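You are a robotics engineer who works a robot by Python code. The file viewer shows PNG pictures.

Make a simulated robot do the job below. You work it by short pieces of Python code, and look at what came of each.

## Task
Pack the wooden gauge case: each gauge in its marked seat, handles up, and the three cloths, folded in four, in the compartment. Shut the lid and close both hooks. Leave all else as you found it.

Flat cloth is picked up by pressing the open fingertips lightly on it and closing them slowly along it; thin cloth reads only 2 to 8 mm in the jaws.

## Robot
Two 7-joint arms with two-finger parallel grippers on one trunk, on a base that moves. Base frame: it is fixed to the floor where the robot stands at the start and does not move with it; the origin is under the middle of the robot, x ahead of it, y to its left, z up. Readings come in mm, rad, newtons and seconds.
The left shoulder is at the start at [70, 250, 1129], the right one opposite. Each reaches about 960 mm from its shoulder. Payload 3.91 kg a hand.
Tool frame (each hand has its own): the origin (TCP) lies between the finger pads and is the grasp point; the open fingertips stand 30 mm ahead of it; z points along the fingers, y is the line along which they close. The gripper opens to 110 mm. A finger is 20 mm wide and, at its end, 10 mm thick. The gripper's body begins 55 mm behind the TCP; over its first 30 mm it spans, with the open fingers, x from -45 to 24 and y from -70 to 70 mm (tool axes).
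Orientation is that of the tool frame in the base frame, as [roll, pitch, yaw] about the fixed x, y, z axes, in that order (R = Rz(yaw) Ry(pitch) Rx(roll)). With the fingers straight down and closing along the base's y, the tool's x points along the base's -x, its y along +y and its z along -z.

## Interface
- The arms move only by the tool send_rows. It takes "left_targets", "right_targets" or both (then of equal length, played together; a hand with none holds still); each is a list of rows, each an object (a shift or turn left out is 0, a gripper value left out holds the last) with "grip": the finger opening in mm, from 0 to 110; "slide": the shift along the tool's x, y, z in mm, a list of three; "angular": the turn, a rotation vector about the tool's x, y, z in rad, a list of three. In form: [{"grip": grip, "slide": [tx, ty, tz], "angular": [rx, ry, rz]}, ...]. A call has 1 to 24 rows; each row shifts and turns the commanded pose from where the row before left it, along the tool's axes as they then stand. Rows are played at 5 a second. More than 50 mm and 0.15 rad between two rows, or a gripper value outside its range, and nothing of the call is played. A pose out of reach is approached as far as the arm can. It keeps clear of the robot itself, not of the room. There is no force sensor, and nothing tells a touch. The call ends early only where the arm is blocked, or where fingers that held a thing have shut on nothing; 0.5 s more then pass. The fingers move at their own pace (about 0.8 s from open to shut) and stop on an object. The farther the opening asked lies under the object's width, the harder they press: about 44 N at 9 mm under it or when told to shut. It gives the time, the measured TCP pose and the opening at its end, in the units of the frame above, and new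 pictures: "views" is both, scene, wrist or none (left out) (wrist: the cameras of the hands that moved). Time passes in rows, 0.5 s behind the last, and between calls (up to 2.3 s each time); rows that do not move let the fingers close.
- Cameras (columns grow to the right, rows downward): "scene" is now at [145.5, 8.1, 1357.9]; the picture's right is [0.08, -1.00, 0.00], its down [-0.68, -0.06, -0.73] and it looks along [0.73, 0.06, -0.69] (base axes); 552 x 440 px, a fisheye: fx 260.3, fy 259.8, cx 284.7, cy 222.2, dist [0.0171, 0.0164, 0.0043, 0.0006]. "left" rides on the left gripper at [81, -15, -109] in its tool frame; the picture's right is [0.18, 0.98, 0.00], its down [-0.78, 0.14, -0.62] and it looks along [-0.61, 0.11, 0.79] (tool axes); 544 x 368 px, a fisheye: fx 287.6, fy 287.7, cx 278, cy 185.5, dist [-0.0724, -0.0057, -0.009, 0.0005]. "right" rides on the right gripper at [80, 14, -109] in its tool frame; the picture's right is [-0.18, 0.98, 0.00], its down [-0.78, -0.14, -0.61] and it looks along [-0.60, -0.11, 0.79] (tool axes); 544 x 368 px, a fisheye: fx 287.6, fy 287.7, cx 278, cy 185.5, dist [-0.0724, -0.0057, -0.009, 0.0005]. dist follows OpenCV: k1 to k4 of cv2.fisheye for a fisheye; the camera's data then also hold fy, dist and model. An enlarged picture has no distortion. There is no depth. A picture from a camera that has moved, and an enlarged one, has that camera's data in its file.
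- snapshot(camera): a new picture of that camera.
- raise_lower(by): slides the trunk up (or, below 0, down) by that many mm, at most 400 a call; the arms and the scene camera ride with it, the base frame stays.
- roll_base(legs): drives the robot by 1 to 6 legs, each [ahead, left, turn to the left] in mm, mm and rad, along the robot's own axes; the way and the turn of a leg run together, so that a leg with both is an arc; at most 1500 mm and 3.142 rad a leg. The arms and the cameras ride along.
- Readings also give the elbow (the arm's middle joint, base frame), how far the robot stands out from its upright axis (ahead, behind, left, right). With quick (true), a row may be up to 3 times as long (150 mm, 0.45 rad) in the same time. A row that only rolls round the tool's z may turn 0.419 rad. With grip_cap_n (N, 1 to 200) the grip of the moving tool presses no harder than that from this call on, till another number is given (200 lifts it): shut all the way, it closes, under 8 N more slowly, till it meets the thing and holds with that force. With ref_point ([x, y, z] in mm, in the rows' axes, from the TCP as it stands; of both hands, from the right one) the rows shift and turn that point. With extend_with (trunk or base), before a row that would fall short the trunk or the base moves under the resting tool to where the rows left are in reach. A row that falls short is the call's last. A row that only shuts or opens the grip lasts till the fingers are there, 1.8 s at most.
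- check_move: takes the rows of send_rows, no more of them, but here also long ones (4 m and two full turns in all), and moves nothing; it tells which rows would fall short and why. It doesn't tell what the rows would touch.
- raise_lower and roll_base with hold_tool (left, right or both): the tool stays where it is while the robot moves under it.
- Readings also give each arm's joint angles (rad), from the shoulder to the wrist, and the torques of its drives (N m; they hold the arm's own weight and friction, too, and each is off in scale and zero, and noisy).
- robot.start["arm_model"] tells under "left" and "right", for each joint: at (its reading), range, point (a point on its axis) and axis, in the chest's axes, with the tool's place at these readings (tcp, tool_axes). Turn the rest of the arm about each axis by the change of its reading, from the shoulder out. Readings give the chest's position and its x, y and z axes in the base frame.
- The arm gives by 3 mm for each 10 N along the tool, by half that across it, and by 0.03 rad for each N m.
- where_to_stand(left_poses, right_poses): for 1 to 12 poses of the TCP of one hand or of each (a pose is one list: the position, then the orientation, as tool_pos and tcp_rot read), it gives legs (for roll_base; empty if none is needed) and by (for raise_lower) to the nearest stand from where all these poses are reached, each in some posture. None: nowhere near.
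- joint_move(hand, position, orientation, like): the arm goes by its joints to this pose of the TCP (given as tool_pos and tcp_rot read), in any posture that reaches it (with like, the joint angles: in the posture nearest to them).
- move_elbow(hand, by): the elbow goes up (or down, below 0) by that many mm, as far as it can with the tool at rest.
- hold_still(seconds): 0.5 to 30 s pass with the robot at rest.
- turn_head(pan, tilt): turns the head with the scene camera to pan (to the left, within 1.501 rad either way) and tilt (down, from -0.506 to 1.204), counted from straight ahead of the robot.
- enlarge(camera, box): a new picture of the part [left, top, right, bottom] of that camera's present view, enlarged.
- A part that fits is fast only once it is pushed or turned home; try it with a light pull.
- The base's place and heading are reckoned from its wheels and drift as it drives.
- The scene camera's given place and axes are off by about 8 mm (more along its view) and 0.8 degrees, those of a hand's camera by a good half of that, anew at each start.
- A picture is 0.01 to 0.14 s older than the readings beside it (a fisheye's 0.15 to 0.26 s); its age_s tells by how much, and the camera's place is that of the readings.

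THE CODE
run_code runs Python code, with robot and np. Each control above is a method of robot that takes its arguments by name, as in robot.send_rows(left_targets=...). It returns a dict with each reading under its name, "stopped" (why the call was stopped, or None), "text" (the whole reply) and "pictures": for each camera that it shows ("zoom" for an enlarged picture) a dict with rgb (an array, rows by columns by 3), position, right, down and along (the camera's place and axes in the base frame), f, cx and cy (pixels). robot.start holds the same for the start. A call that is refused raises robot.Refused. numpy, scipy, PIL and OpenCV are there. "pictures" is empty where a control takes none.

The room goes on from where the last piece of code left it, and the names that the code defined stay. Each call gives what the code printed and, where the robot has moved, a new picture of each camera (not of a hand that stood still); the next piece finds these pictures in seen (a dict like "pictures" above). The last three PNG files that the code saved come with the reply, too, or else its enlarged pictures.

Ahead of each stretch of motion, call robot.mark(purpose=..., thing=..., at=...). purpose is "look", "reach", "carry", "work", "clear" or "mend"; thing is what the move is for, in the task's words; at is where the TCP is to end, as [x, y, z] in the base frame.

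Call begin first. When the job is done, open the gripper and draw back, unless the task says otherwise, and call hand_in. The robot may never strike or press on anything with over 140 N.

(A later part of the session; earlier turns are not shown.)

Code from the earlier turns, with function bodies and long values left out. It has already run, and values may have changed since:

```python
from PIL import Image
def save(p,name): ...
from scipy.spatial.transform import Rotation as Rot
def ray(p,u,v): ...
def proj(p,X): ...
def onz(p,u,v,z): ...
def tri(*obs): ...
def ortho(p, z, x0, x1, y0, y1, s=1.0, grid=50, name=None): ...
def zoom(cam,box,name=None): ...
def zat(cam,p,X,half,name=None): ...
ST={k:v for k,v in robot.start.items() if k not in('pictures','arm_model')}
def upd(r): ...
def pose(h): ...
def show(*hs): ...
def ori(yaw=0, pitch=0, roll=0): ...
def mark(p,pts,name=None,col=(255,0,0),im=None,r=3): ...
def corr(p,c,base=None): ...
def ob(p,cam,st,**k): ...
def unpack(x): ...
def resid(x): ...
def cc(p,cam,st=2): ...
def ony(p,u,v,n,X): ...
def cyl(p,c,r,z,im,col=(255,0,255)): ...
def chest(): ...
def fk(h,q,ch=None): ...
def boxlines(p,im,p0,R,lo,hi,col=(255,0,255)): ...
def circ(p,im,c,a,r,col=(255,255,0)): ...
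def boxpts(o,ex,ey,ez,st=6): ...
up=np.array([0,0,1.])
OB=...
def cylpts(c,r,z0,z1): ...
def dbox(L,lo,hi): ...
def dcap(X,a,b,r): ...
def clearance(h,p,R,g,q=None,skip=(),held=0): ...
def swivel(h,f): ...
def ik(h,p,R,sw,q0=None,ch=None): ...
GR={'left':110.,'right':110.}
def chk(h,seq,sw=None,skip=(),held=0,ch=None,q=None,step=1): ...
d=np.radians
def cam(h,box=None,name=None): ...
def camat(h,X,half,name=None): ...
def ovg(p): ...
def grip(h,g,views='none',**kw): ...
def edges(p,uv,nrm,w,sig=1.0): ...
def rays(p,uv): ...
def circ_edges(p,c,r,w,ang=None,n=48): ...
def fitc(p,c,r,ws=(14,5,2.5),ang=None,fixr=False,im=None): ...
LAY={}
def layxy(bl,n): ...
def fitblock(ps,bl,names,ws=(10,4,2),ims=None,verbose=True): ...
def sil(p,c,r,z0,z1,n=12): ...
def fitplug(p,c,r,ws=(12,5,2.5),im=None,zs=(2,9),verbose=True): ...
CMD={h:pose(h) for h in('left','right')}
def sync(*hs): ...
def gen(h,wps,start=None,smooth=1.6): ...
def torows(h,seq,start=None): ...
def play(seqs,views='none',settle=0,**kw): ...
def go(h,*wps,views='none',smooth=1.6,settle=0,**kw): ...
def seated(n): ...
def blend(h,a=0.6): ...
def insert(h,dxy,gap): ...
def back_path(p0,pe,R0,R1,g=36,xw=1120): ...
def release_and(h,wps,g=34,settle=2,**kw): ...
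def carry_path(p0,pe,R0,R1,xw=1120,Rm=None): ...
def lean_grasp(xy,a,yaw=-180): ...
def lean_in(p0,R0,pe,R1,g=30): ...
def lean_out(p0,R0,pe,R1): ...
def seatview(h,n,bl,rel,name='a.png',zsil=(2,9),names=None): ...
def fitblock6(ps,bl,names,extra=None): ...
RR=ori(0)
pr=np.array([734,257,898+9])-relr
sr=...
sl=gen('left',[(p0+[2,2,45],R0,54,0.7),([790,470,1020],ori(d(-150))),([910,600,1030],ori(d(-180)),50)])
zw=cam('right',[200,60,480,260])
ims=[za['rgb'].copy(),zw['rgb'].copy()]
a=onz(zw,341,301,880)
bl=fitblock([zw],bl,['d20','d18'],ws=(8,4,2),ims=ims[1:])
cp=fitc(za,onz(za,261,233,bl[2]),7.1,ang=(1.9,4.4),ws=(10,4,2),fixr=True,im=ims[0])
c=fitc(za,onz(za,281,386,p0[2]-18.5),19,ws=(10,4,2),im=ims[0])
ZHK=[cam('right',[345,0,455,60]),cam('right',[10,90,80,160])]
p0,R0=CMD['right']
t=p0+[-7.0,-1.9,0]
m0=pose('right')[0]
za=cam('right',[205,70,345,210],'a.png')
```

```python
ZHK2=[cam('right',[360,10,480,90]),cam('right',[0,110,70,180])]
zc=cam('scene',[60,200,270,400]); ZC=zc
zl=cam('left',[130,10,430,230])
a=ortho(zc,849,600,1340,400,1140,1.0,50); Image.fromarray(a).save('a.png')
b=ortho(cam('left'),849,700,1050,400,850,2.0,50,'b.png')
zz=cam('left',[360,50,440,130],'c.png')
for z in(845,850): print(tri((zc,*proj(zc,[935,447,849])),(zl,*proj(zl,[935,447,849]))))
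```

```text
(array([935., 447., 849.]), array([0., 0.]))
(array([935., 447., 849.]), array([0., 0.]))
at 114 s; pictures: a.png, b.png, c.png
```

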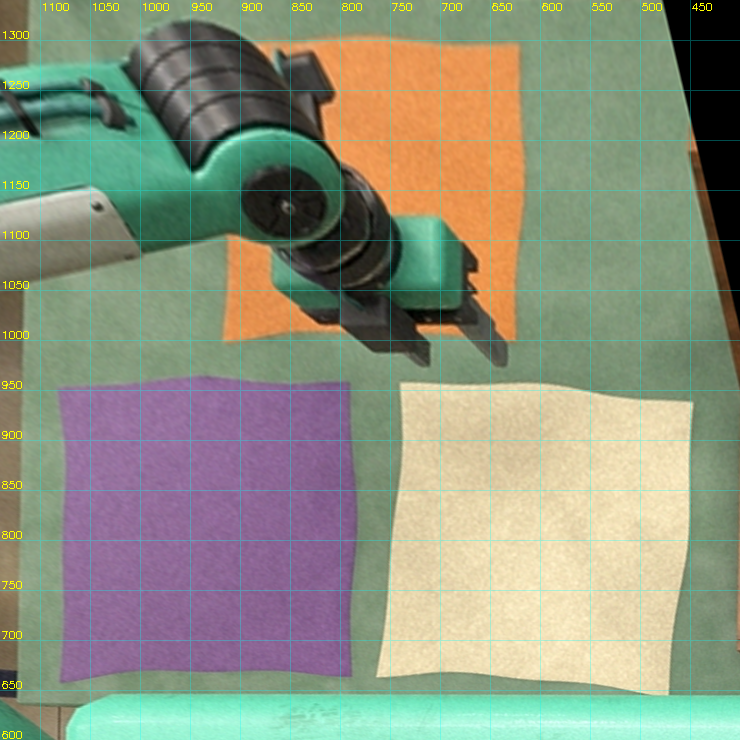

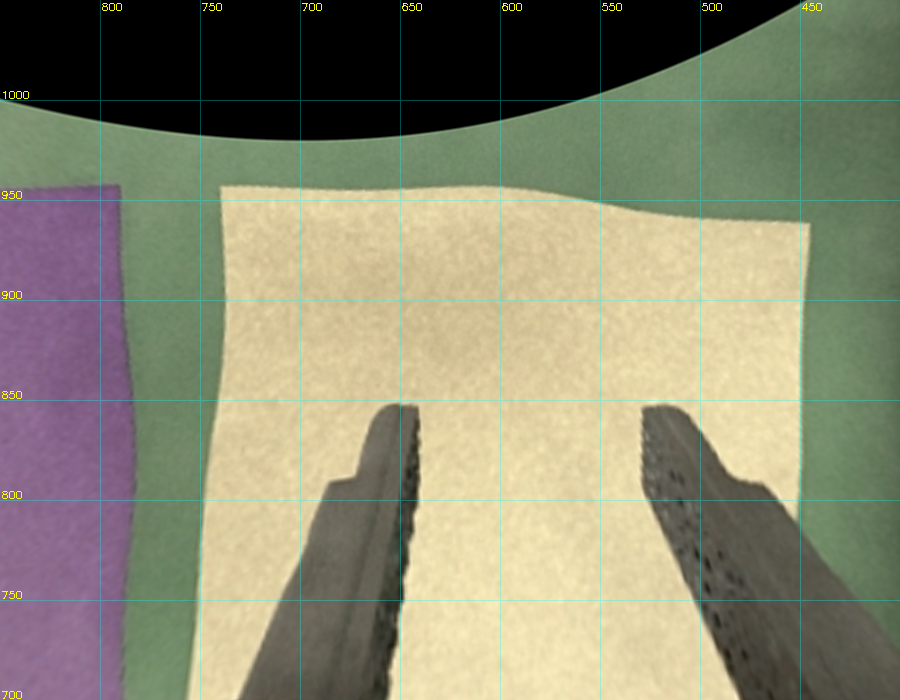

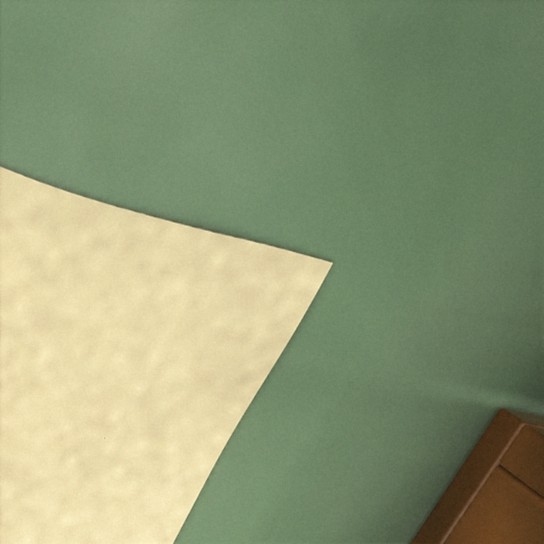

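```python
OB.pop('r16'); OB['sr16']=cylpts([730,256],19,885,900)
def tst(h,p,R,base,q0,cz=1389,sw=5):
    ch=(np.array([base[0]+3,base[1],cz]),np.eye(3)); q,e=ik(h,np.array(p,float),R,d(sw),q0,ch); print(h,p,'base',base,round(e,1),q.round(2))
qr=[1.3,.2,-1.8,1.5,-1.8,1.2,2.0]; ql=[1.2,.3,-1.7,1.5,1.4,-1.2,-2]
for cz in(1389,1270):
  print(cz)
  for bx in(200,260):
    tst('left',[926,595,879],ori(d(-184)),(bx,620),ql,cz); tst('right',[676,616,879],ori(d(-184)),(bx,620),qr,cz)
    tst('right',[800,600,879],ori(d(86),d(8)),(bx,620),qr[:6]+[2.8],cz); tst('right',[730,46,895],ori(d(89),d(8)),(bx,100),qr[:6]+[2.8],cz); tst('right',[730,46,895],ori(d(89),d(8)),(bx,0),qr[:6]+[2.8],cz);tst('left',[885,150,1040],ori(d(-91),d(8)),(bx,0),ql[:6]+[-.8],cz)
```

```text
1389
left [926, 595, 879] base (200, 620) 4.3 [ 1.14 -0.32 -2.06  0.1   1.88 -1.12 -2.76]
right [676, 616, 879] base (200, 620) 0.0 [ 1.19  0.25 -1.96  1.59 -1.98  1.13  1.57]
right [800, 600, 879] base (200, 620) 0.0 [ 1.18  0.26 -1.84  1.25 -1.78  0.99  2.72]
right [730, 46, 895] base (200, 100) 0.0 [ 1.19  0.42 -1.87  1.57 -1.91  1.01  2.85]
right [730, 46, 895] base (200, 0) 0.0 [ 1.21  0.18 -1.91  1.42 -1.85  1.    2.94]
left [885, 150, 1040] base (200, 0) 0.0 [ 1.39  0.5  -1.7   1.3   1.58 -1.22 -0.8 ]
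left [926, 595, 879] base (260, 620) 0.0 [ 1.18 -0.03 -1.84  0.78  1.46 -1.12 -2.32]
right [676, 616, 879] base (260, 620) 0.0 [ 1.19  0.26 -2.02  1.74 -2.07  1.13  1.75]
right [800, 600, 879] base (260, 620) 0.0 [ 1.18  0.32 -1.88  1.46 -1.89  0.98  2.91]
right [730, 46, 895] base (260, 100) 0.7 [ 1.11  0.48 -1.82  1.74 -2.06  1.08  2.98]
right [730, 46, 895] base (260, 0) 2.4 [ 0.98  0.26 -1.65  1.59 -2.12  1.23  2.98]
left [885, 150, 1040] base (260, 0) 0.0 [ 1.39  0.6  -1.72  1.54  1.51 -1.21 -0.64]
1270
left [926, 595, 879] base (200, 620) 0.0 [ 1.34 -0.05 -1.76  0.71  1.55 -1.28 -2.43]
right [676, 616, 879] base (200, 620) 0.0 [ 1.36  0.31 -1.87  1.79 -1.85  1.27  1.62]
right [800, 600, 879] base (200, 620) 0.0 [ 1.35  0.34 -1.79  1.47 -1.71  1.14  2.81]
right [730, 46, 895] base (200, 100) 0.0 [ 1.37  0.49 -1.8   1.76 -1.78  1.15  2.91]
right [730, 46, 895] base (200, 0) 1.3 [ 1.33  0.25 -1.75  1.61 -1.79  1.21  2.98]
left [885, 150, 1040] base (200, 0) 0.0 [ 1.57  0.54 -1.68  1.38  1.69 -1.36 -0.76]
left [926, 595, 879] base (260, 620) 0.0 [ 1.35  0.09 -1.77  1.07  1.48 -1.28 -2.2 ]
right [676, 616, 879] base (260, 620) 0.0 [ 1.36  0.31 -1.91  1.95 -1.91  1.28  1.79]
right [800, 600, 879] base (260, 620) 0.0 [ 1.35  0.39 -1.82  1.67 -1.79  1.13  2.98]
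right [730, 46, 895] base (260, 100) 2.0 [ 1.14  0.55 -1.58  1.93 -1.97  1.35  2.98]
right [730, 46, 895] base (260, 0) 3.3 [ 0.96  0.28 -1.37  1.78 -2.11  1.55  2.98]
left [885, 150, 1040] base (260, 0) 0.0 [ 1.58  0.64 -1.69  1.62  1.66 -1.34 -0.62]
at 114 s; pictures: none, as the robot has not moved
```

```python
robot.mark(purpose='clear',thing='ring gauge 16',at=[800,240,1060])
blend('right',0.5); p0,R0=CMD['right']
release_and('right',[(p0+[0,0,45],R0,50,0.8),([745,255,1010],R0,50)],g=50,settle=0)
q,e=ik('right',np.array([810,240,1070.]),ori(0),d(8),[1.3,.15,-2.1,2.0,1.0,-1.2,2.0]); print(q,e)
robot.mark(purpose='reach',thing='cream cloth',at=[810,240,1070])
try:
    r=upd(robot.joint_move(hand='right',position=[810,240,1070],orientation=[float(x) for x in ori(0).as_euler('xyz')],like=[float(x) for x in q])); show('right'); sync('right')
except robot.Refused as ex: print('refused',ex)
```

```text
right rows 5 at [744.9, 255.6, 1010.3] err [-0.1  0.6  0.3] [-0.001  0.001 -0.   ] open 50.0 sw 7 q [1.408, 0.185, -2.044, 2.206, -2.016, 1.278, -1.019]
[ 1.511  0.314 -1.905  2.183  1.315 -1.318  1.908] 5.008632858489263e-13
right [810.1, 240.4, 1070.0] [3.142, 0.0, -3.141] open 50.0 elbow [904.0, -107.0, 1352.1] q [1.491, 0.321, -1.888, 2.182, 1.302, -1.339, 1.902]
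at 121 s; pictures: scene, right
```

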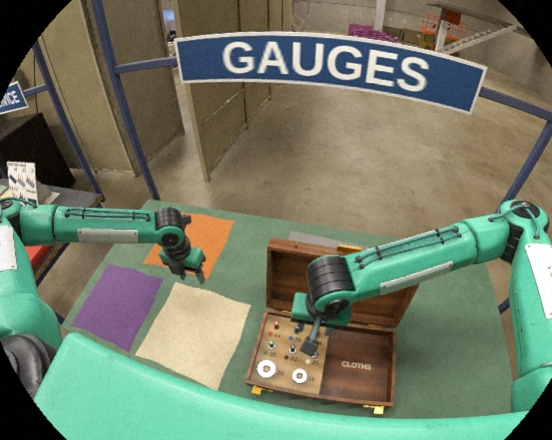

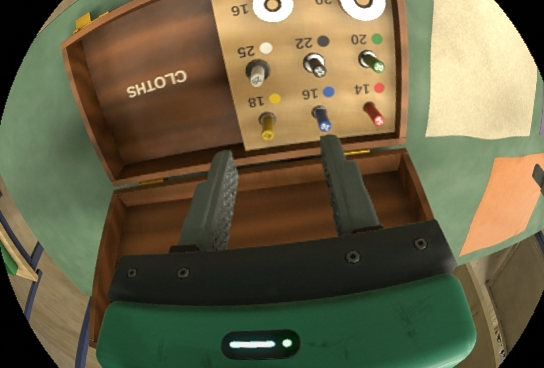

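```python
ZG=cam('right',[220,0,420,160],'a.png')
robot.mark(purpose='reach',thing='cream cloth',at=[676,616,879])
r=upd(robot.roll_base(legs=[[-132,367,0]],hold_tool='left')); show(); print(ST['robot x, y, heading'])
r=upd(robot.turn_head(pan=0,tilt=0.95)); sync()
zc=cam('scene',[170,170,400,400]); ortho(zc,849,600,1000,400,850,2.0,50,'b.png')
a=ortho(cam('left'),849,600,1000,400,850,1.2,50); b=ortho(cam('right'),849,600,1000,400,850,1.2,50); Image.fromarray(np.hstack([a,b])).save('c.png')
```

```text
left [907.6, 599.6, 1029.6] [3.138, 0.002, -0.004] open 51.5 elbow [782.0, 931.1, 1340.0] q [1.459, 0.201, -1.857, 1.443, 1.496, -1.25, -1.869]
right [676.3, 607.9, 1070.3] [3.14, 0.0, -3.14] open 50.0 elbow [769.9, 262.1, 1351.9] q [1.491, 0.319, -1.888, 2.185, 1.3, -1.339, 1.904]
[318.5, 621.7, -0.004]
at 130 s; pictures: scene, right, left, a.png, b.png, c.png
```

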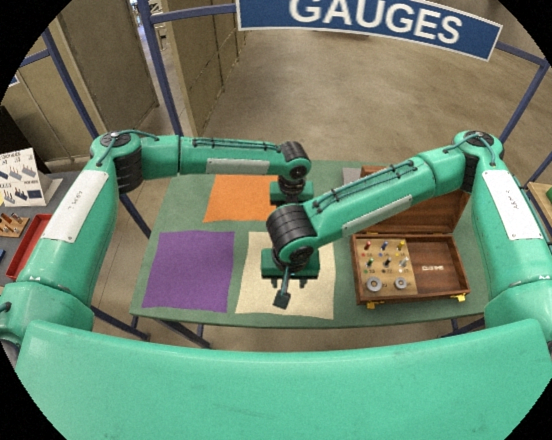

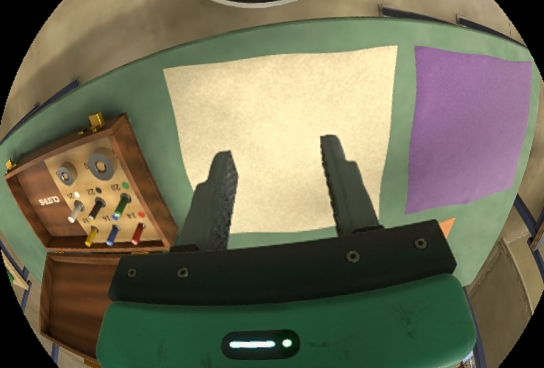

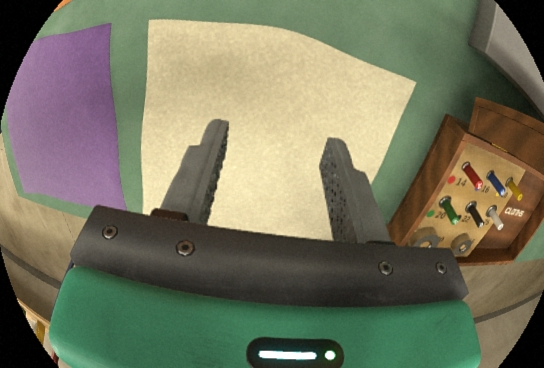

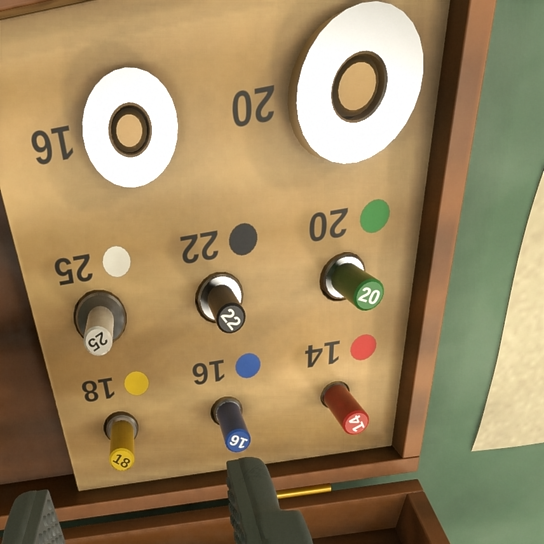

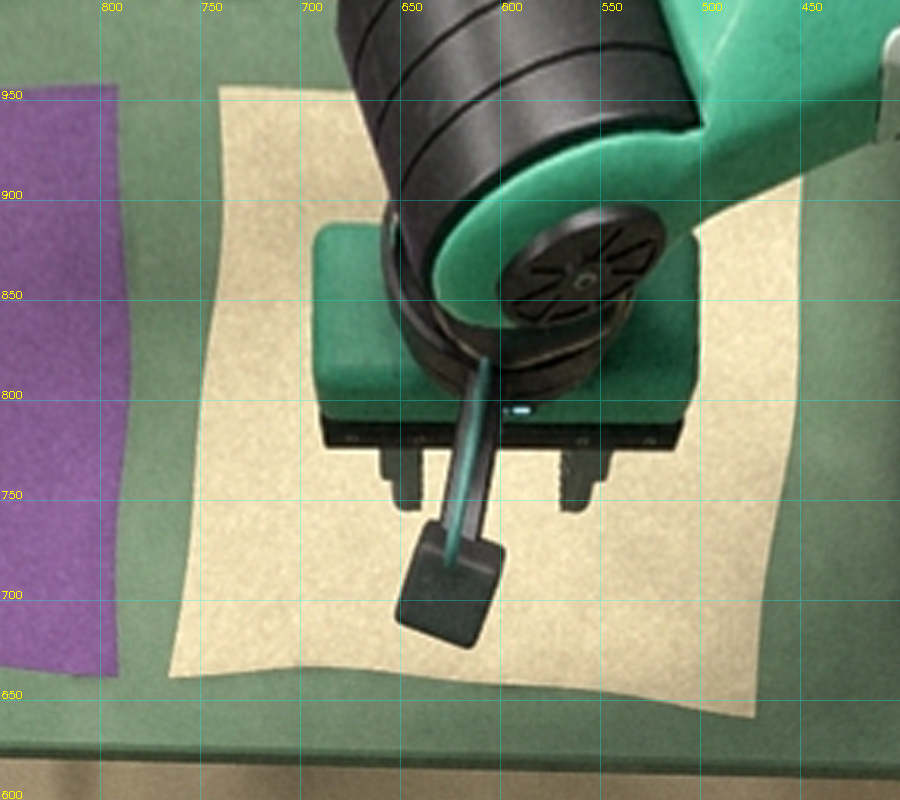

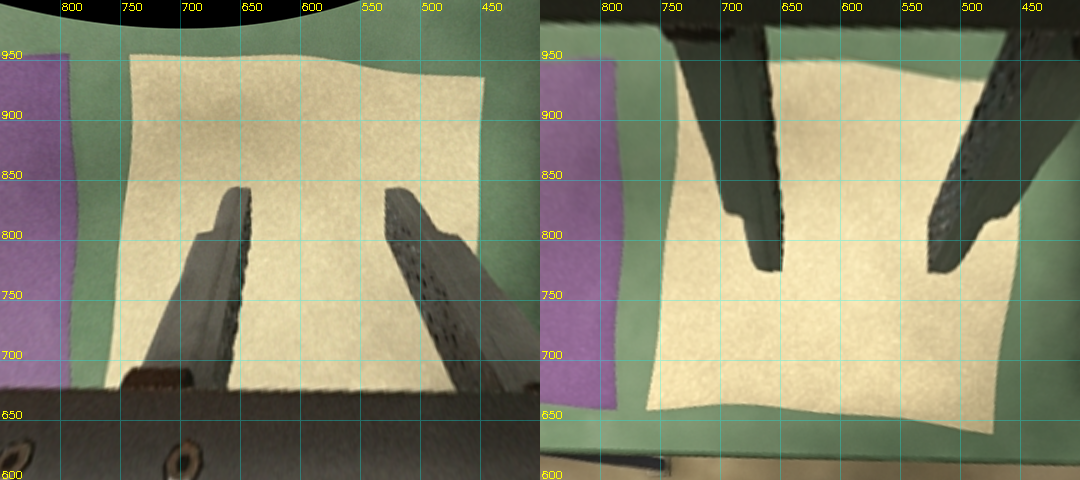

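```python
def two(wl,wr,smooth=1.6):
    # both hands on a common clock; waypoints (pos,R,grip,speed)
    st={h:(*CMD[h],GR[h]) for h in('left','right')}; W={'left':[],'right':[]}
    for a,b in zip(wl,wr):
        c={}
        for h,w in(('left',a),('right',b)):
            w=list(w)+[None]*(4-len(w)); p=np.array(w[0],float); R=w[1] if w[1] is not None else st[h][1]
            c[h]=(p,R,w[2],max(np.linalg.norm(p-st[h][0])/47,(st[h][1].inv()*R).magnitude()/0.143,0.05),w[3] or 1); st[h]=(p,R)
        T=max(c[h][3]/c[h][4] for h in c)
        for h in c: W[h].append((c[h][0],c[h][1],c[h][2],c[h][3]/T))
    return {h:gen(h,W[h],smooth=smooth) for h in W}
ya=-4.2
RL=ori(d(-180+ya)); RRr=ori(d(ya))
pl=np.array([935,596,878.]); pr=np.array([677,615.5,872.])
s=two([(pl+[0,0,40],RL,40),(pl+[0,0,8],RL,40,0.5),(pl,RL,40,0.1)],[(pr+[0,0,40],RRr,40),(pr+[0,0,8],RRr,40,0.5),(pr,RRr,40,0.1)])
play(s,settle=2); print(ST['left_joint torques'],ST['right_joint torques'])
a=cam('left',[195,50,365,220]); b=cam('right',[195,50,365,220]); Image.fromarray(np.hstack([a['rgb'],b['rgb']])).save('a.png')
```

```text
left rows 11 at [935.7, 595.6, 884.9] err [ 0.7 -0.4  6.9] [-0.002 -0.007 -0.002] open 40.1 sw 9 q [1.227, 0.066, -1.915, 1.056, 1.421, -1.086, -2.124]
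right rows 11 at [677.2, 615.9, 879.5] err [0.2 0.4 7.5] [-0.007  0.    -0.   ] open 40.3 sw 4 q [1.183, 0.237, -2.086, 1.848, 0.991, -1.152, 1.908]
[13.04, -1.34, 2.13, 0.92, 0.14, 0.14, 0.06] [10.96, -3.46, 1.94, -0.1, 0.12, 1.03, -0.13]
at 132 s; pictures: scene, right, left, a.png
```

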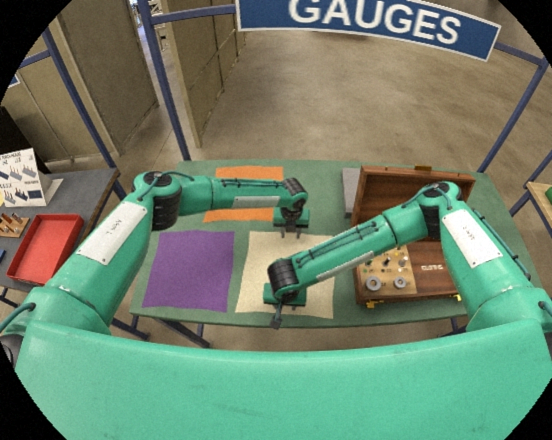

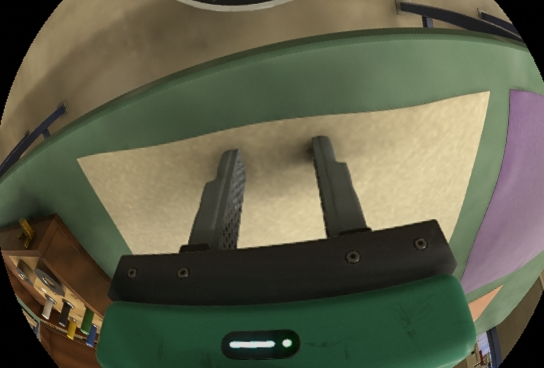

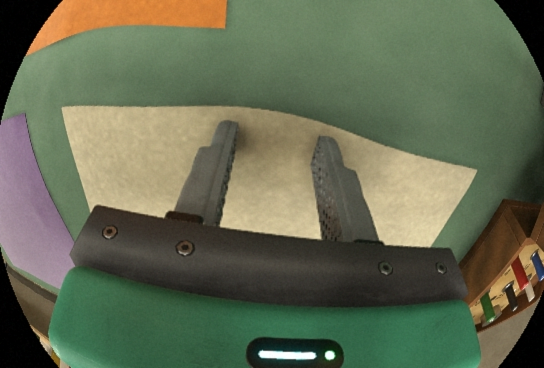

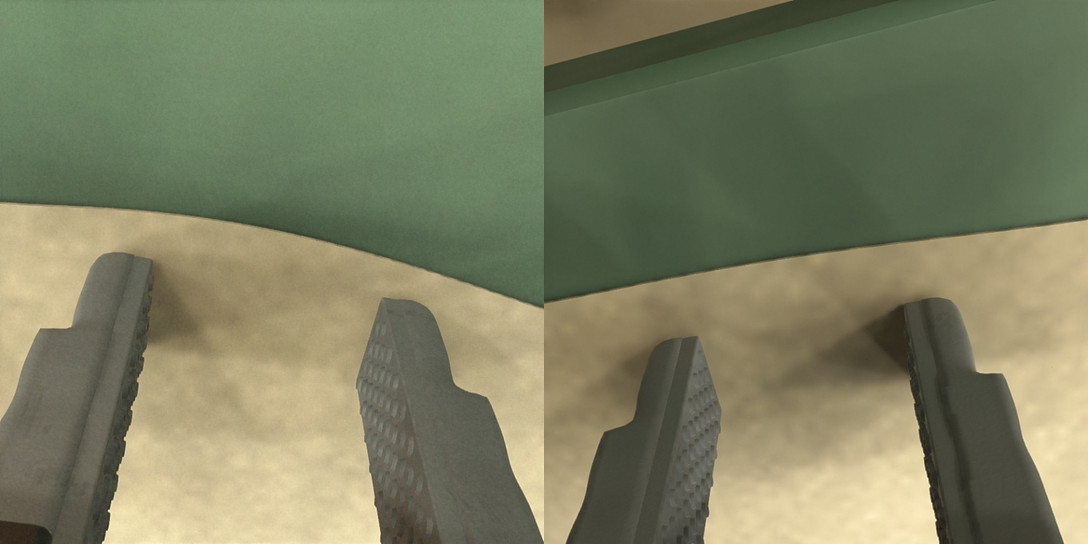

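```python
robot.mark(purpose='work',thing='cream cloth',at=[677,616,879])
def pinch(dz,g0=40,step=5):
    s={}
    for h in dz:
        p,R=CMD[h]; p=p+[0,0,dz[h]]
        s[h]=[(p,R,GR[h])]+[(p,R,g) for g in list(np.arange(g0-step,11,-step))+[0,0,0]]
    return play(s,settle=1)
pinch({'left':4.5,'right':5.0})
def both(box=[195,50,365,220],name='a.png'):
    a=cam('left',box); b=cam('right',box); Image.fromarray(np.hstack([a['rgb'],b['rgb']])).save(name); return a,b
both(); zc=cam('scene',[225,200,365,340],'b.png')
```

```text
left rows 10 at [935.5, 595.7, 884.9] err [ 0.5 -0.3  2.4] [-0.004 -0.001 -0.002] open 1.9 sw 8 q [1.227, 0.068, -1.911, 1.061, 1.421, -1.089, -2.122]
right rows 10 at [676.9, 616.2, 879.6] err [-0.1  0.7  2.6] [-0.002  0.     0.001] open 1.9 sw 4 q [1.182, 0.243, -2.084, 1.855, 0.984, -1.152, 1.913]
at 140 s; pictures: scene, right, left, a.png, b.png
```

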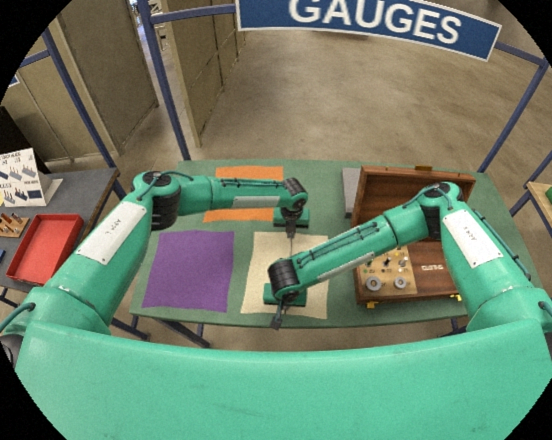

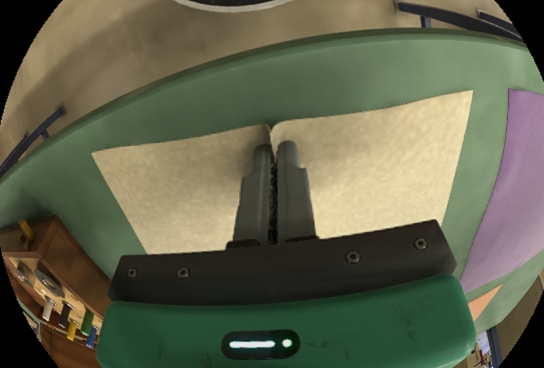

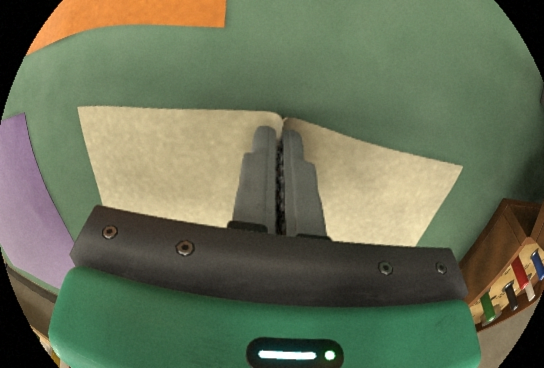

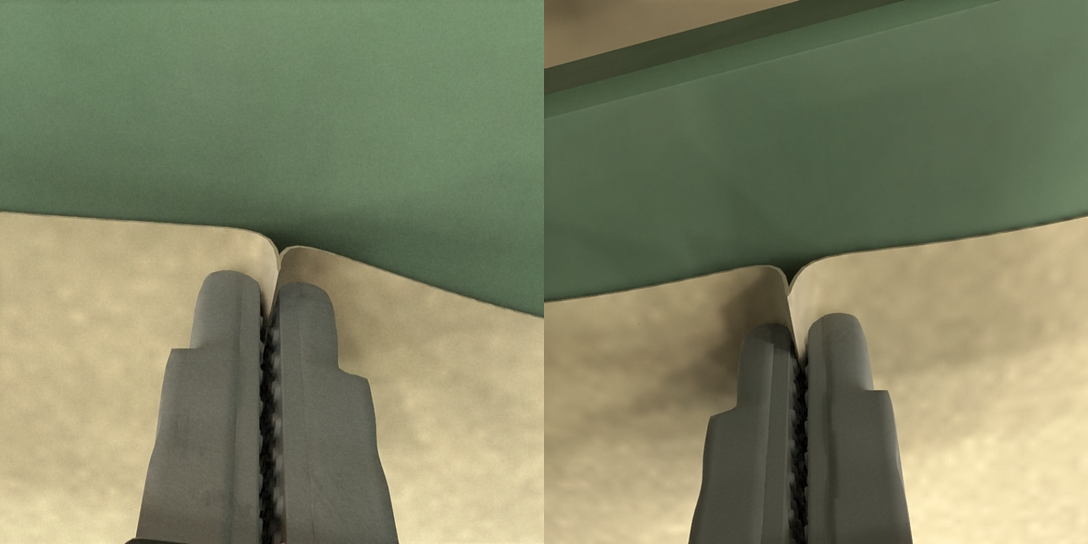

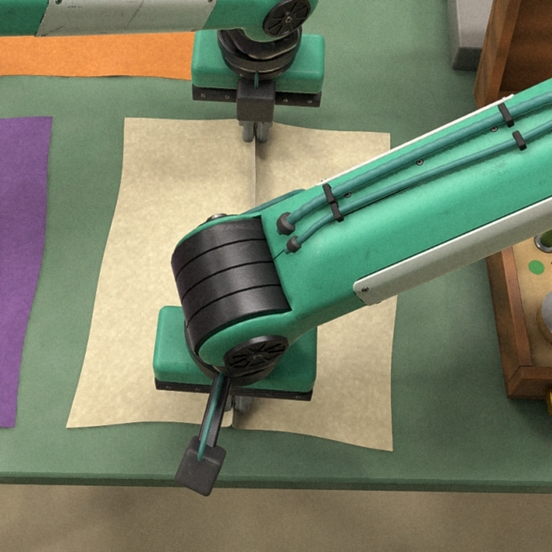

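```python
ZT={'left':885.,'right':879.6}
ey=Rot.from_euler('z',d(ya)).apply([0,1,0])
pl0=np.r_[CMD['left'][0][:2],ZT['left']]; pr0=np.r_[CMD['right'][0][:2],ZT['right']]
def both_path(pl,pr,RL,RR,offs,smooth=1.6):
    return two([(pl+o[0],(o[2] if len(o)>2 else Rot.identity())*RL,None,o[1]) for o in offs],[(pr+o[0],(o[2] if len(o)>2 else Rot.identity())*RR,None,o[1]) for o in offs],smooth)
s=both_path(pl0,pr0,RL,RRr,[(up*90-ey*5,0.45),(up*155-ey*45,0.4)])
play(s,settle=3)
both([150,30,410,230]); zc=cam('scene',[225,160,385,340],'b.png')
```

```text
left rows 14 at [931.4, 552.5, 1040.0] err [-0.3  1.4  0. ] [-0.004  0.    -0.002] open 1.9 sw 8 q [1.449, 0.075, -1.817, 1.271, 1.525, -1.286, -1.997]
right rows 14 at [673.6, 571.5, 1034.8] err [-0.1  0.9  0.2] [-0.002  0.    -0.003] open 1.9 sw 7 q [1.431, 0.408, -1.953, 2.21, 1.192, -1.309, 1.948]
at 144 s; pictures: scene, right, left, a.png, b.png
```

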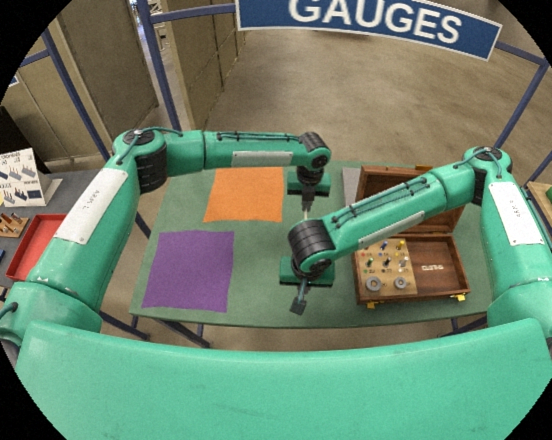

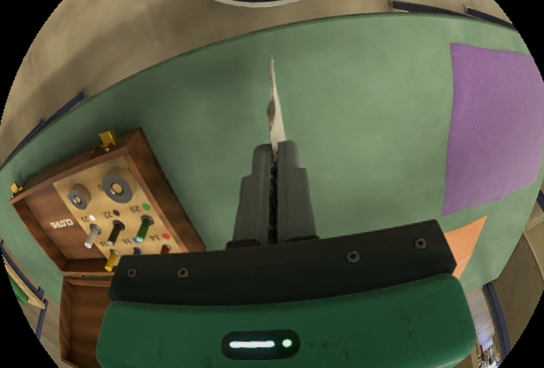

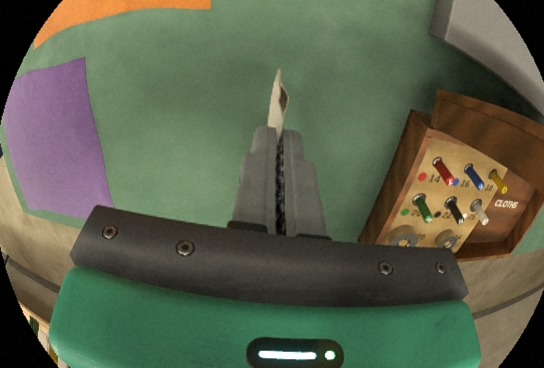

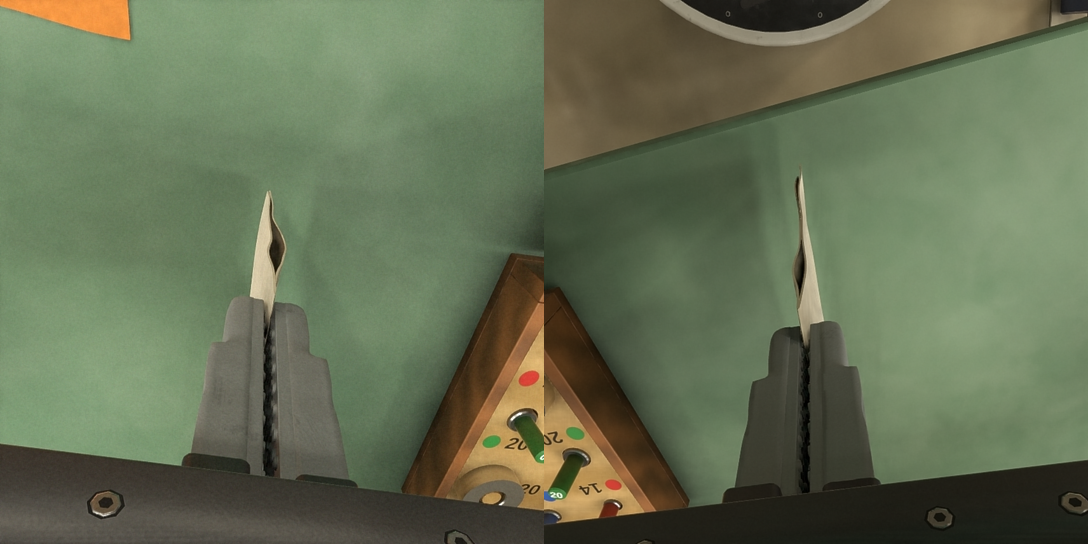

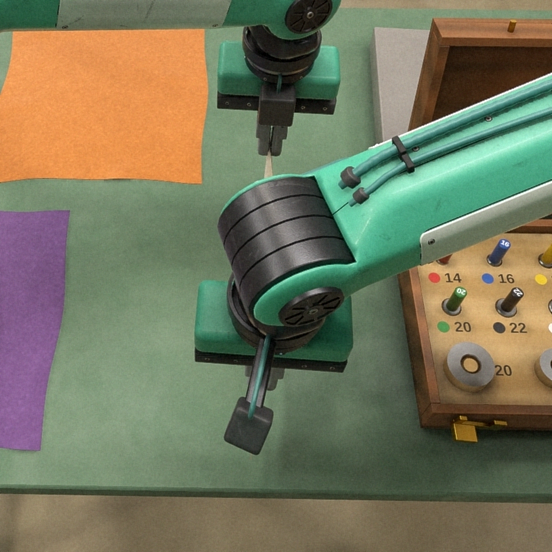

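```python
def lay_path(T0,Rs,dirv,steps,smooth=1.4):
    # T0: contact TCP per hand; steps: (along, height, lean, speed[, grip]); fingertip follows the path
    ax=np.cross(up,dirv); W={}
    for h in('left','right'):
        W[h]=[]
        for st in steps:
            R=Rot.from_rotvec(ax*d(st[2]))*Rs[h]; tip=T0[h]+30*Rs[h].apply([0,0,1])+dirv*st[0]+up*st[1]
            W[h].append((tip-30*R.apply([0,0,1]),R,st[4] if len(st)>4 else None,st[3]))
    return two(W['left'],W['right'],smooth)
T0={'left':pl0,'right':pr0}; Rs={'left':RL,'right':RRr}
s=lay_path(T0,Rs,ey,[(-28,125,0,0.4),(50,62,12,0.4),(120,10,25,0.35)])
print(robot.check_move(left_targets=torows('left',s['left']),right_targets=torows('right',s['right']))['text'])
play(s,settle=3)
both([100,30,440,230]); zc=cam('scene',[185,190,345,350],'b.png')
```

```text
every row is in reach
left rows 18 at [944.9, 729.4, 891.9] err [ 0.2  1.1 -0.3] [-0.001 -0.002  0.001] open 1.9 sw 3 q [1.117, 0.503, -1.696, 1.257, 1.679, -0.853, -2.59]
right rows 18 at [686.8, 748.2, 887.1] err [0.1 0.4 0.3] [ 0.     0.004 -0.002] open 1.9 sw 0 q [1.117, -0.264, -2.028, 1.299, 1.306, -1.587, 1.792]
at 149 s; pictures: scene, right, left, a.png, b.png
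```

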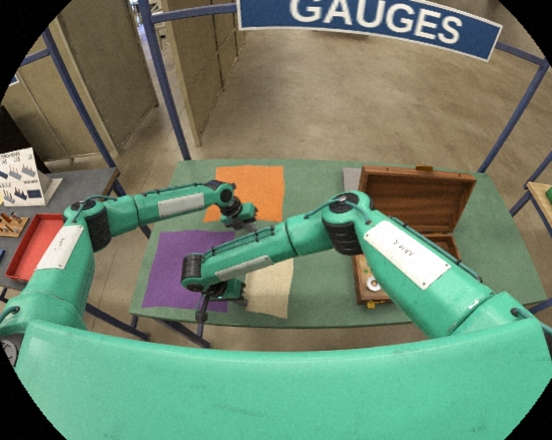

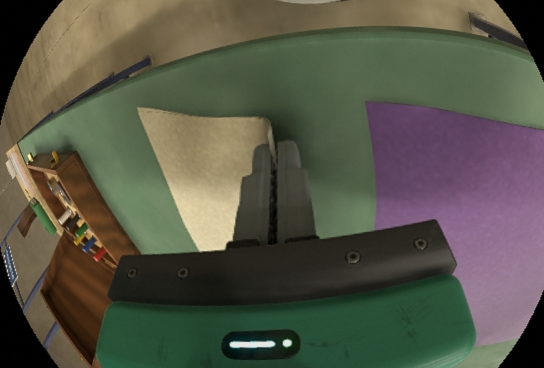

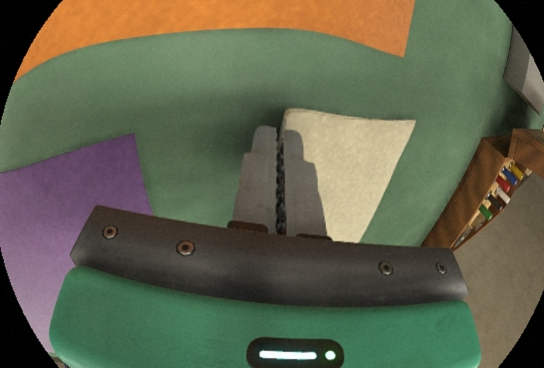

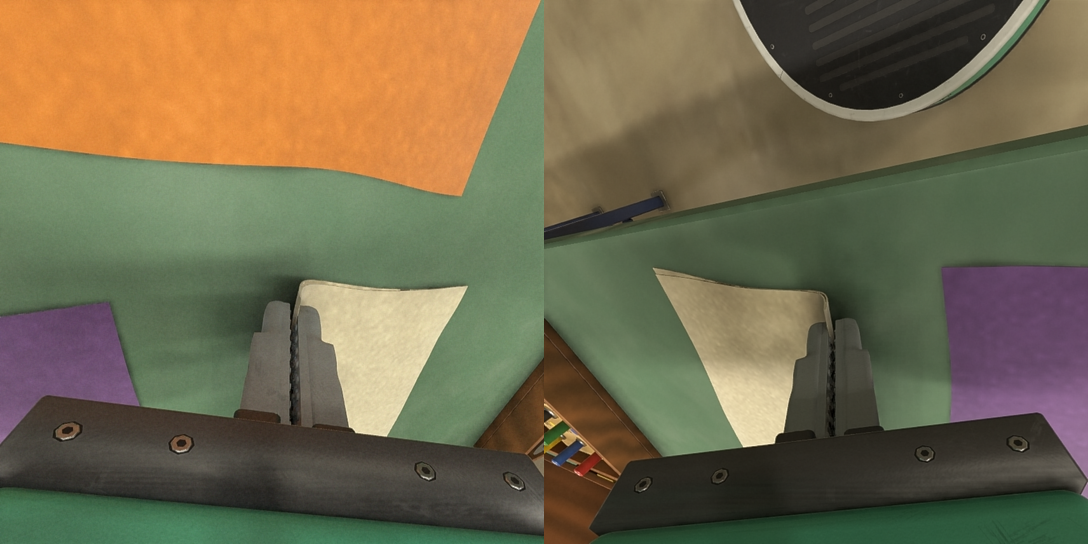

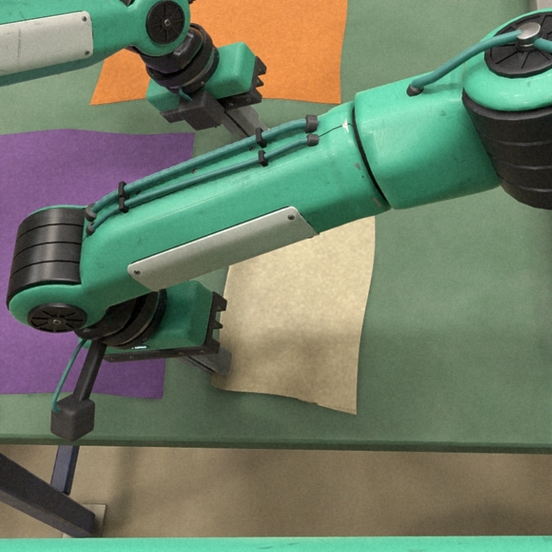

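```python
def handpts(h,g):
    s=-1 if h=='left' else 1; w=max(58,g/2+16)
    A=[boxpts([-45,-w,-95],[69,0,0],[0,2*w,0],[0,0,40],12),boxpts([40,s*15-18,-145],[62,0,0],[0,36,0],[0,0,48],12)]
    A+=[boxpts([-10,k*g/2,-55],[20,0,0],[0,k*14,0],[0,0,85],12) for k in(1,-1)]
    A+=[np.array([[r*np.cos(t),r*np.sin(t),z] for t in np.arange(0,6.28,.4)]) for z,r in((-110,38),(-140,38),(-170,48),(-196,52),(-225,42))]
    return np.vstack(A)
from scipy.spatial import cKDTree
def hh_clear(s):
    n=max(len(s['left']),len(s['right'])); out=[]
    for i in range(n):
        a=s['left'][min(i,len(s['left'])-1)]; b=s['right'][min(i,len(s['right'])-1)]
        out.append(round(float(cKDTree(a[0]+a[1].apply(handpts('left',a[2]))).query(b[0]+b[1].apply(handpts('right',b[2])))[0].min())))
    return out
def cm(s): print(robot.check_move(**{h+'_targets':torows(h,s[h])[:24] for h in s})['text'])
def side_poses(c,yaw,half,h,lean=7):
    e=Rot.from_euler('z',d(yaw)).apply([0,1,0]); out={}
    for hd,sg in(('left',1),('right',-1)):
        R=ori(d(yaw-90*sg),d(lean)); tip=np.r_[c[:2],ZT[hd]-30+h]+e*half*sg; out[hd]=(tip-30*R.apply([0,0,1]),R)
    return out
sp=side_poses([815,683],ya,56,60)
(pl,Rl),(pr,Rr)=CMD['left'],CMD['right']
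rel_open={h:[(*CMD[h],16.)] for h in CMD}; GR.update(left=16.,right=16.)
s=two([(pl+ey*20+up*22,Rl,16,0.5),([915,765,965],ori(d(-150),0,d(5)),30),(*sp['left'],40)],[(pr+ey*20+up*22,Rr,16,0.5),([700,660,965],ori(d(35)),30),(*sp['right'],40)])
GR.update(left=0.,right=0.)
s={h:rel_open[h]+s[h] for h in s}; print(hh_clear(s)); cm(s)
```

```text
[155, 155, 154, 148, 141, 136, 133, 133, 130, 117, 99, 80, 64, 52, 45, 44, 44]
every row is in reach
at 149 s; pictures: scene
```

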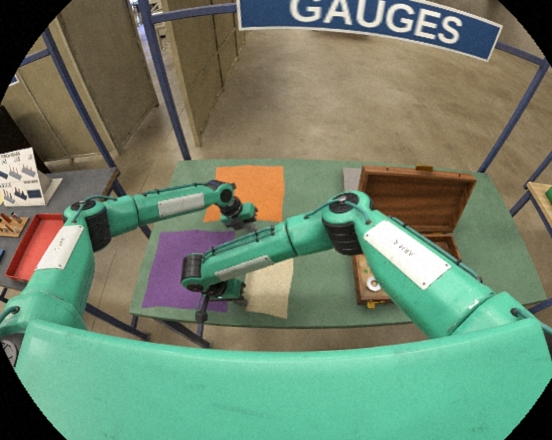

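```python
sp=side_poses([815,683],ya,55,55,3)
GR.update(left=16.,right=16.)
s=two([(pl+ey*20+up*22,Rl,16,0.5),([915,765,965],ori(d(-150),0,d(5)),30),(*sp['left'],40)],[(pr+ey*20+up*22,Rr,16,0.5),([700,660,965],ori(d(35)),30),(*sp['right'],40)])
GR.update(left=0.,right=0.)
s={h:rel_open[h]+s[h] for h in s}; print(hh_clear(s)); cm(s)
robot.mark(purpose='reach',thing='cream cloth',at=[815,683,885])
play(s,settle=3)
ZP={'left':853.,'right':847.5}
def tops(x0,x1,y0,y1,s=1.5,name='a.png'):
    a=ortho(cam('left'),ZP['left'],x0,x1,y0,y1,s,50); b=ortho(cam('right'),ZP['right'],x0,x1,y0,y1,s,50); Image.fromarray(np.hstack([a,b])).save(name)
tops(630,1000,550,820,2.0)
zc=cam('scene',[205,200,335,330]); ortho(zc,851,630,1000,550,820,2,50,'b.png');
```

```text
[155, 155, 154, 148, 141, 136, 133, 133, 130, 113, 93, 74, 56, 42, 33, 30, 30]
every row is in reach
left rows 20 at [819.2, 741.1, 940.4] err [0.1 1.7 0.4] [0.004 0.003 0.001] open 40.0 sw 5 q [1.236, 0.592, -1.84, 1.791, 1.192, -1.161, -0.333]
right rows 20 at [811.4, 627.0, 934.3] err [ 0.5  0.4 -0.3] [-0.    -0.002  0.003] open 39.8 sw 16 q [1.398, 0.223, -2.073, 1.651, 1.323, -1.002, 0.033]
at 154 s; pictures: scene, right, left, a.png, b.png
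```

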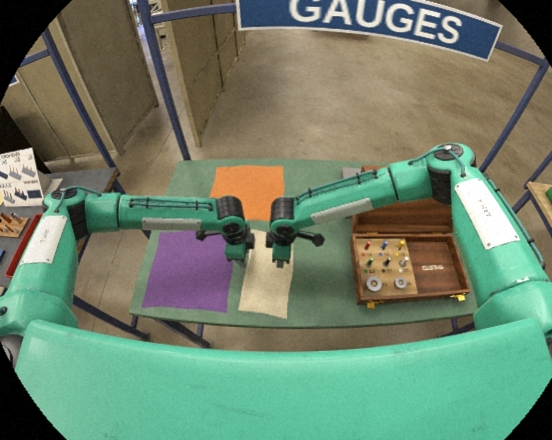

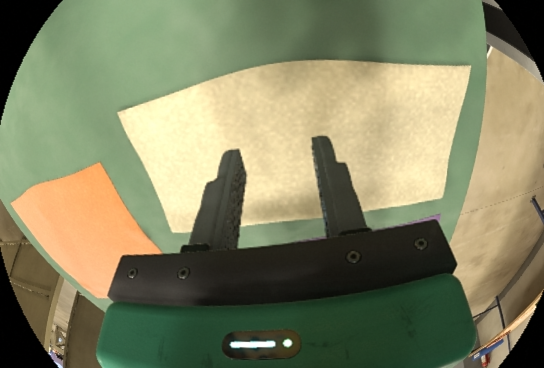

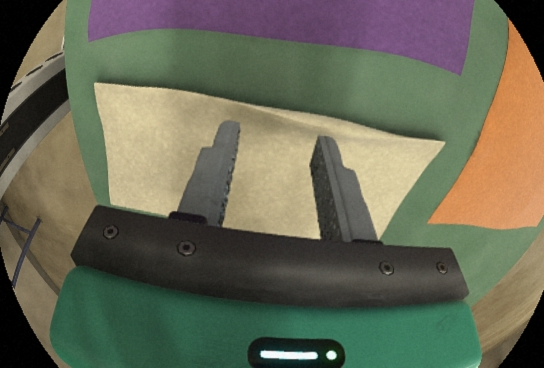

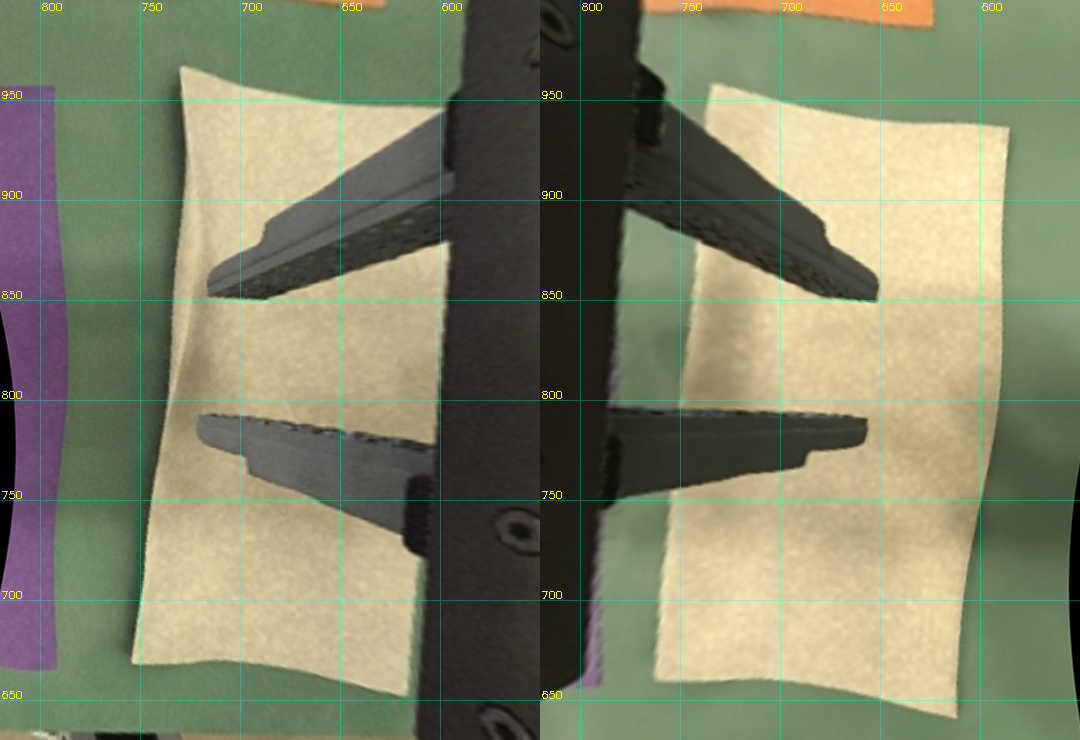

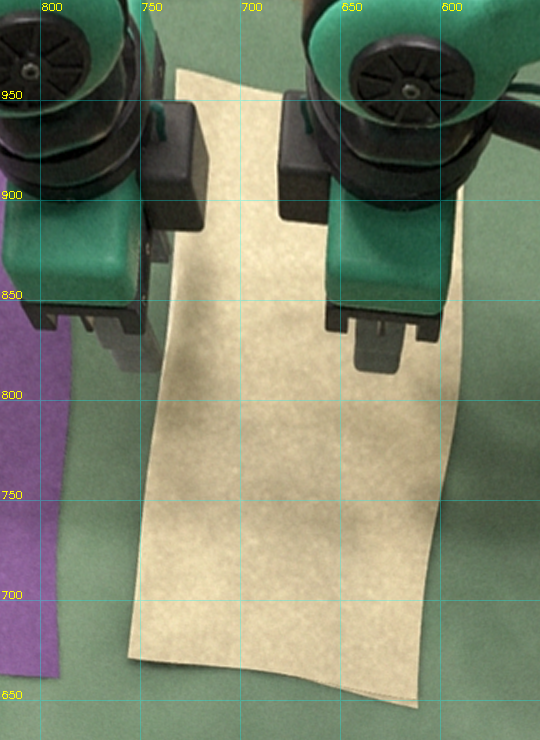

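```python
def tip_pose(h,xy,hgt,R): 
    tip=np.r_[xy[:2],ZT[h]-30+hgt]; return tip-30*R.apply([0,0,1])
ya2=-5
RL2=ori(d(ya2-90),d(3)); RR2=ori(d(ya2+90),d(3))
xl=[811.5,718.5]; xr=[795,610]
def down(xl,xr,RL,RR,hp=-1.5,g=40):
    return two([(tip_pose('left',xl,20,RL),RL,g,0.6),(tip_pose('left',xl,7,RL),RL,g,0.3),(tip_pose('left',xl,hp,RL),RL,g,0.1)],[(tip_pose('right',xr,20,RR),RR,g,0.6),(tip_pose('right',xr,7,RR),RR,g,0.3),(tip_pose('right',xr,hp,RR),RR,g,0.1)],1.0)
blend('left');blend('right')
s=down(xl,xr,RL2,RR2); print(hh_clear(s)); play(s,settle=1)
both()
```

```text
[30, 30, 30, 30, 30, 30]
left rows 7 at [812.0, 719.9, 885.4] err [ 0.4 -0.2  1.9] [ 0.003 -0.006 -0.001] open 40.0 sw 4 q [1.145, 0.513, -1.861, 1.688, 1.112, -1.1, -0.326]
right rows 7 at [794.2, 608.4, 879.9] err [-0.7 -0.   1.8] [-0.    -0.001  0.002] open 39.8 sw 16 q [1.306, 0.241, -2.114, 1.614, 1.225, -0.948, 0.063]
at 155 s; pictures: scene, right, left, a.png
```

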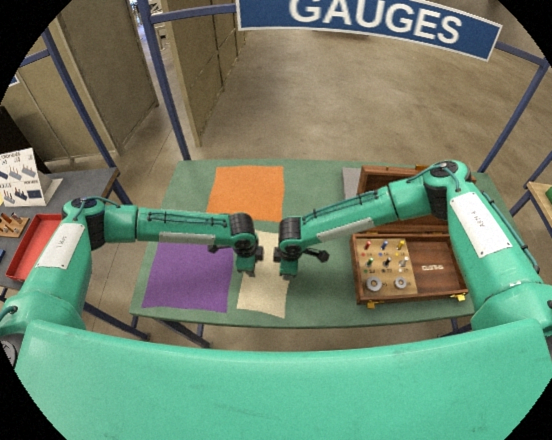

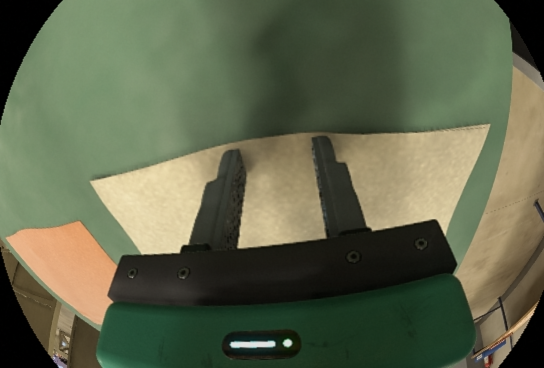

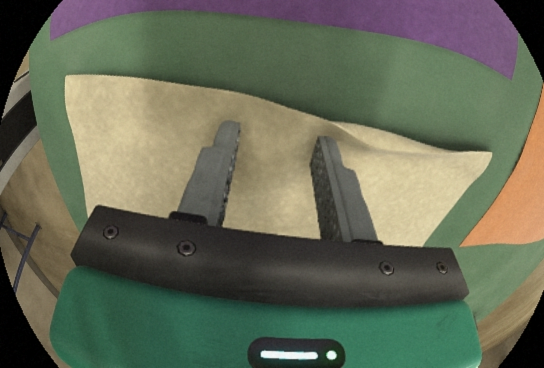

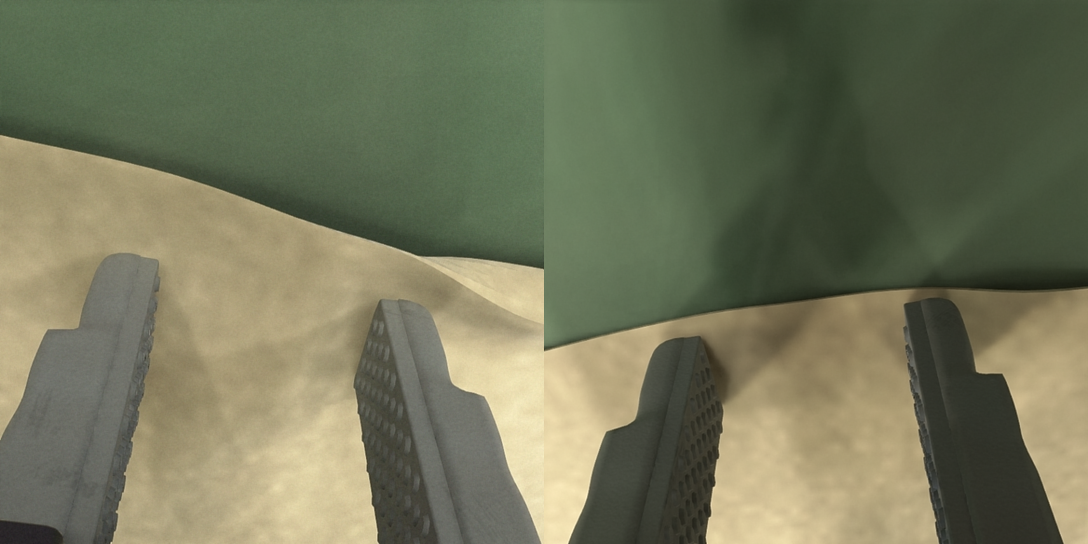

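```python
robot.mark(purpose='work',thing='cream cloth',at=[803,664,885])
def pinch(dz,g0=40,step=4):
    s={}; gs=list(np.arange(g0-step,11,-step))+[0]
    for h in dz:
        p,R=CMD[h]
        s[h]=[(p+[0,0,dz[h]-0.05*i],R,g) for i,g in enumerate(gs)]
    return play(s,settle=3)
pinch({'left':-0.4,'right':-0.4})
both(); zc=cam('scene',[225,210,325,330],'b.png')
```

```text
left rows 11 at [812.1, 719.7, 885.6] err [ 0.5 -0.4  2.9] [-0.004 -0.005 -0.002] open 7.1 sw 4 q [1.143, 0.517, -1.857, 1.688, 1.114, -1.096, -0.332]
right rows 11 at [794.1, 608.8, 879.8] err [-0.8  0.4  2.5] [-0.     0.004 -0.005] open 1.9 sw 15 q [1.304, 0.241, -2.112, 1.613, 1.23, -0.949, 0.063]
at 169 s; pictures: scene, right, left, a.png, b.png
```

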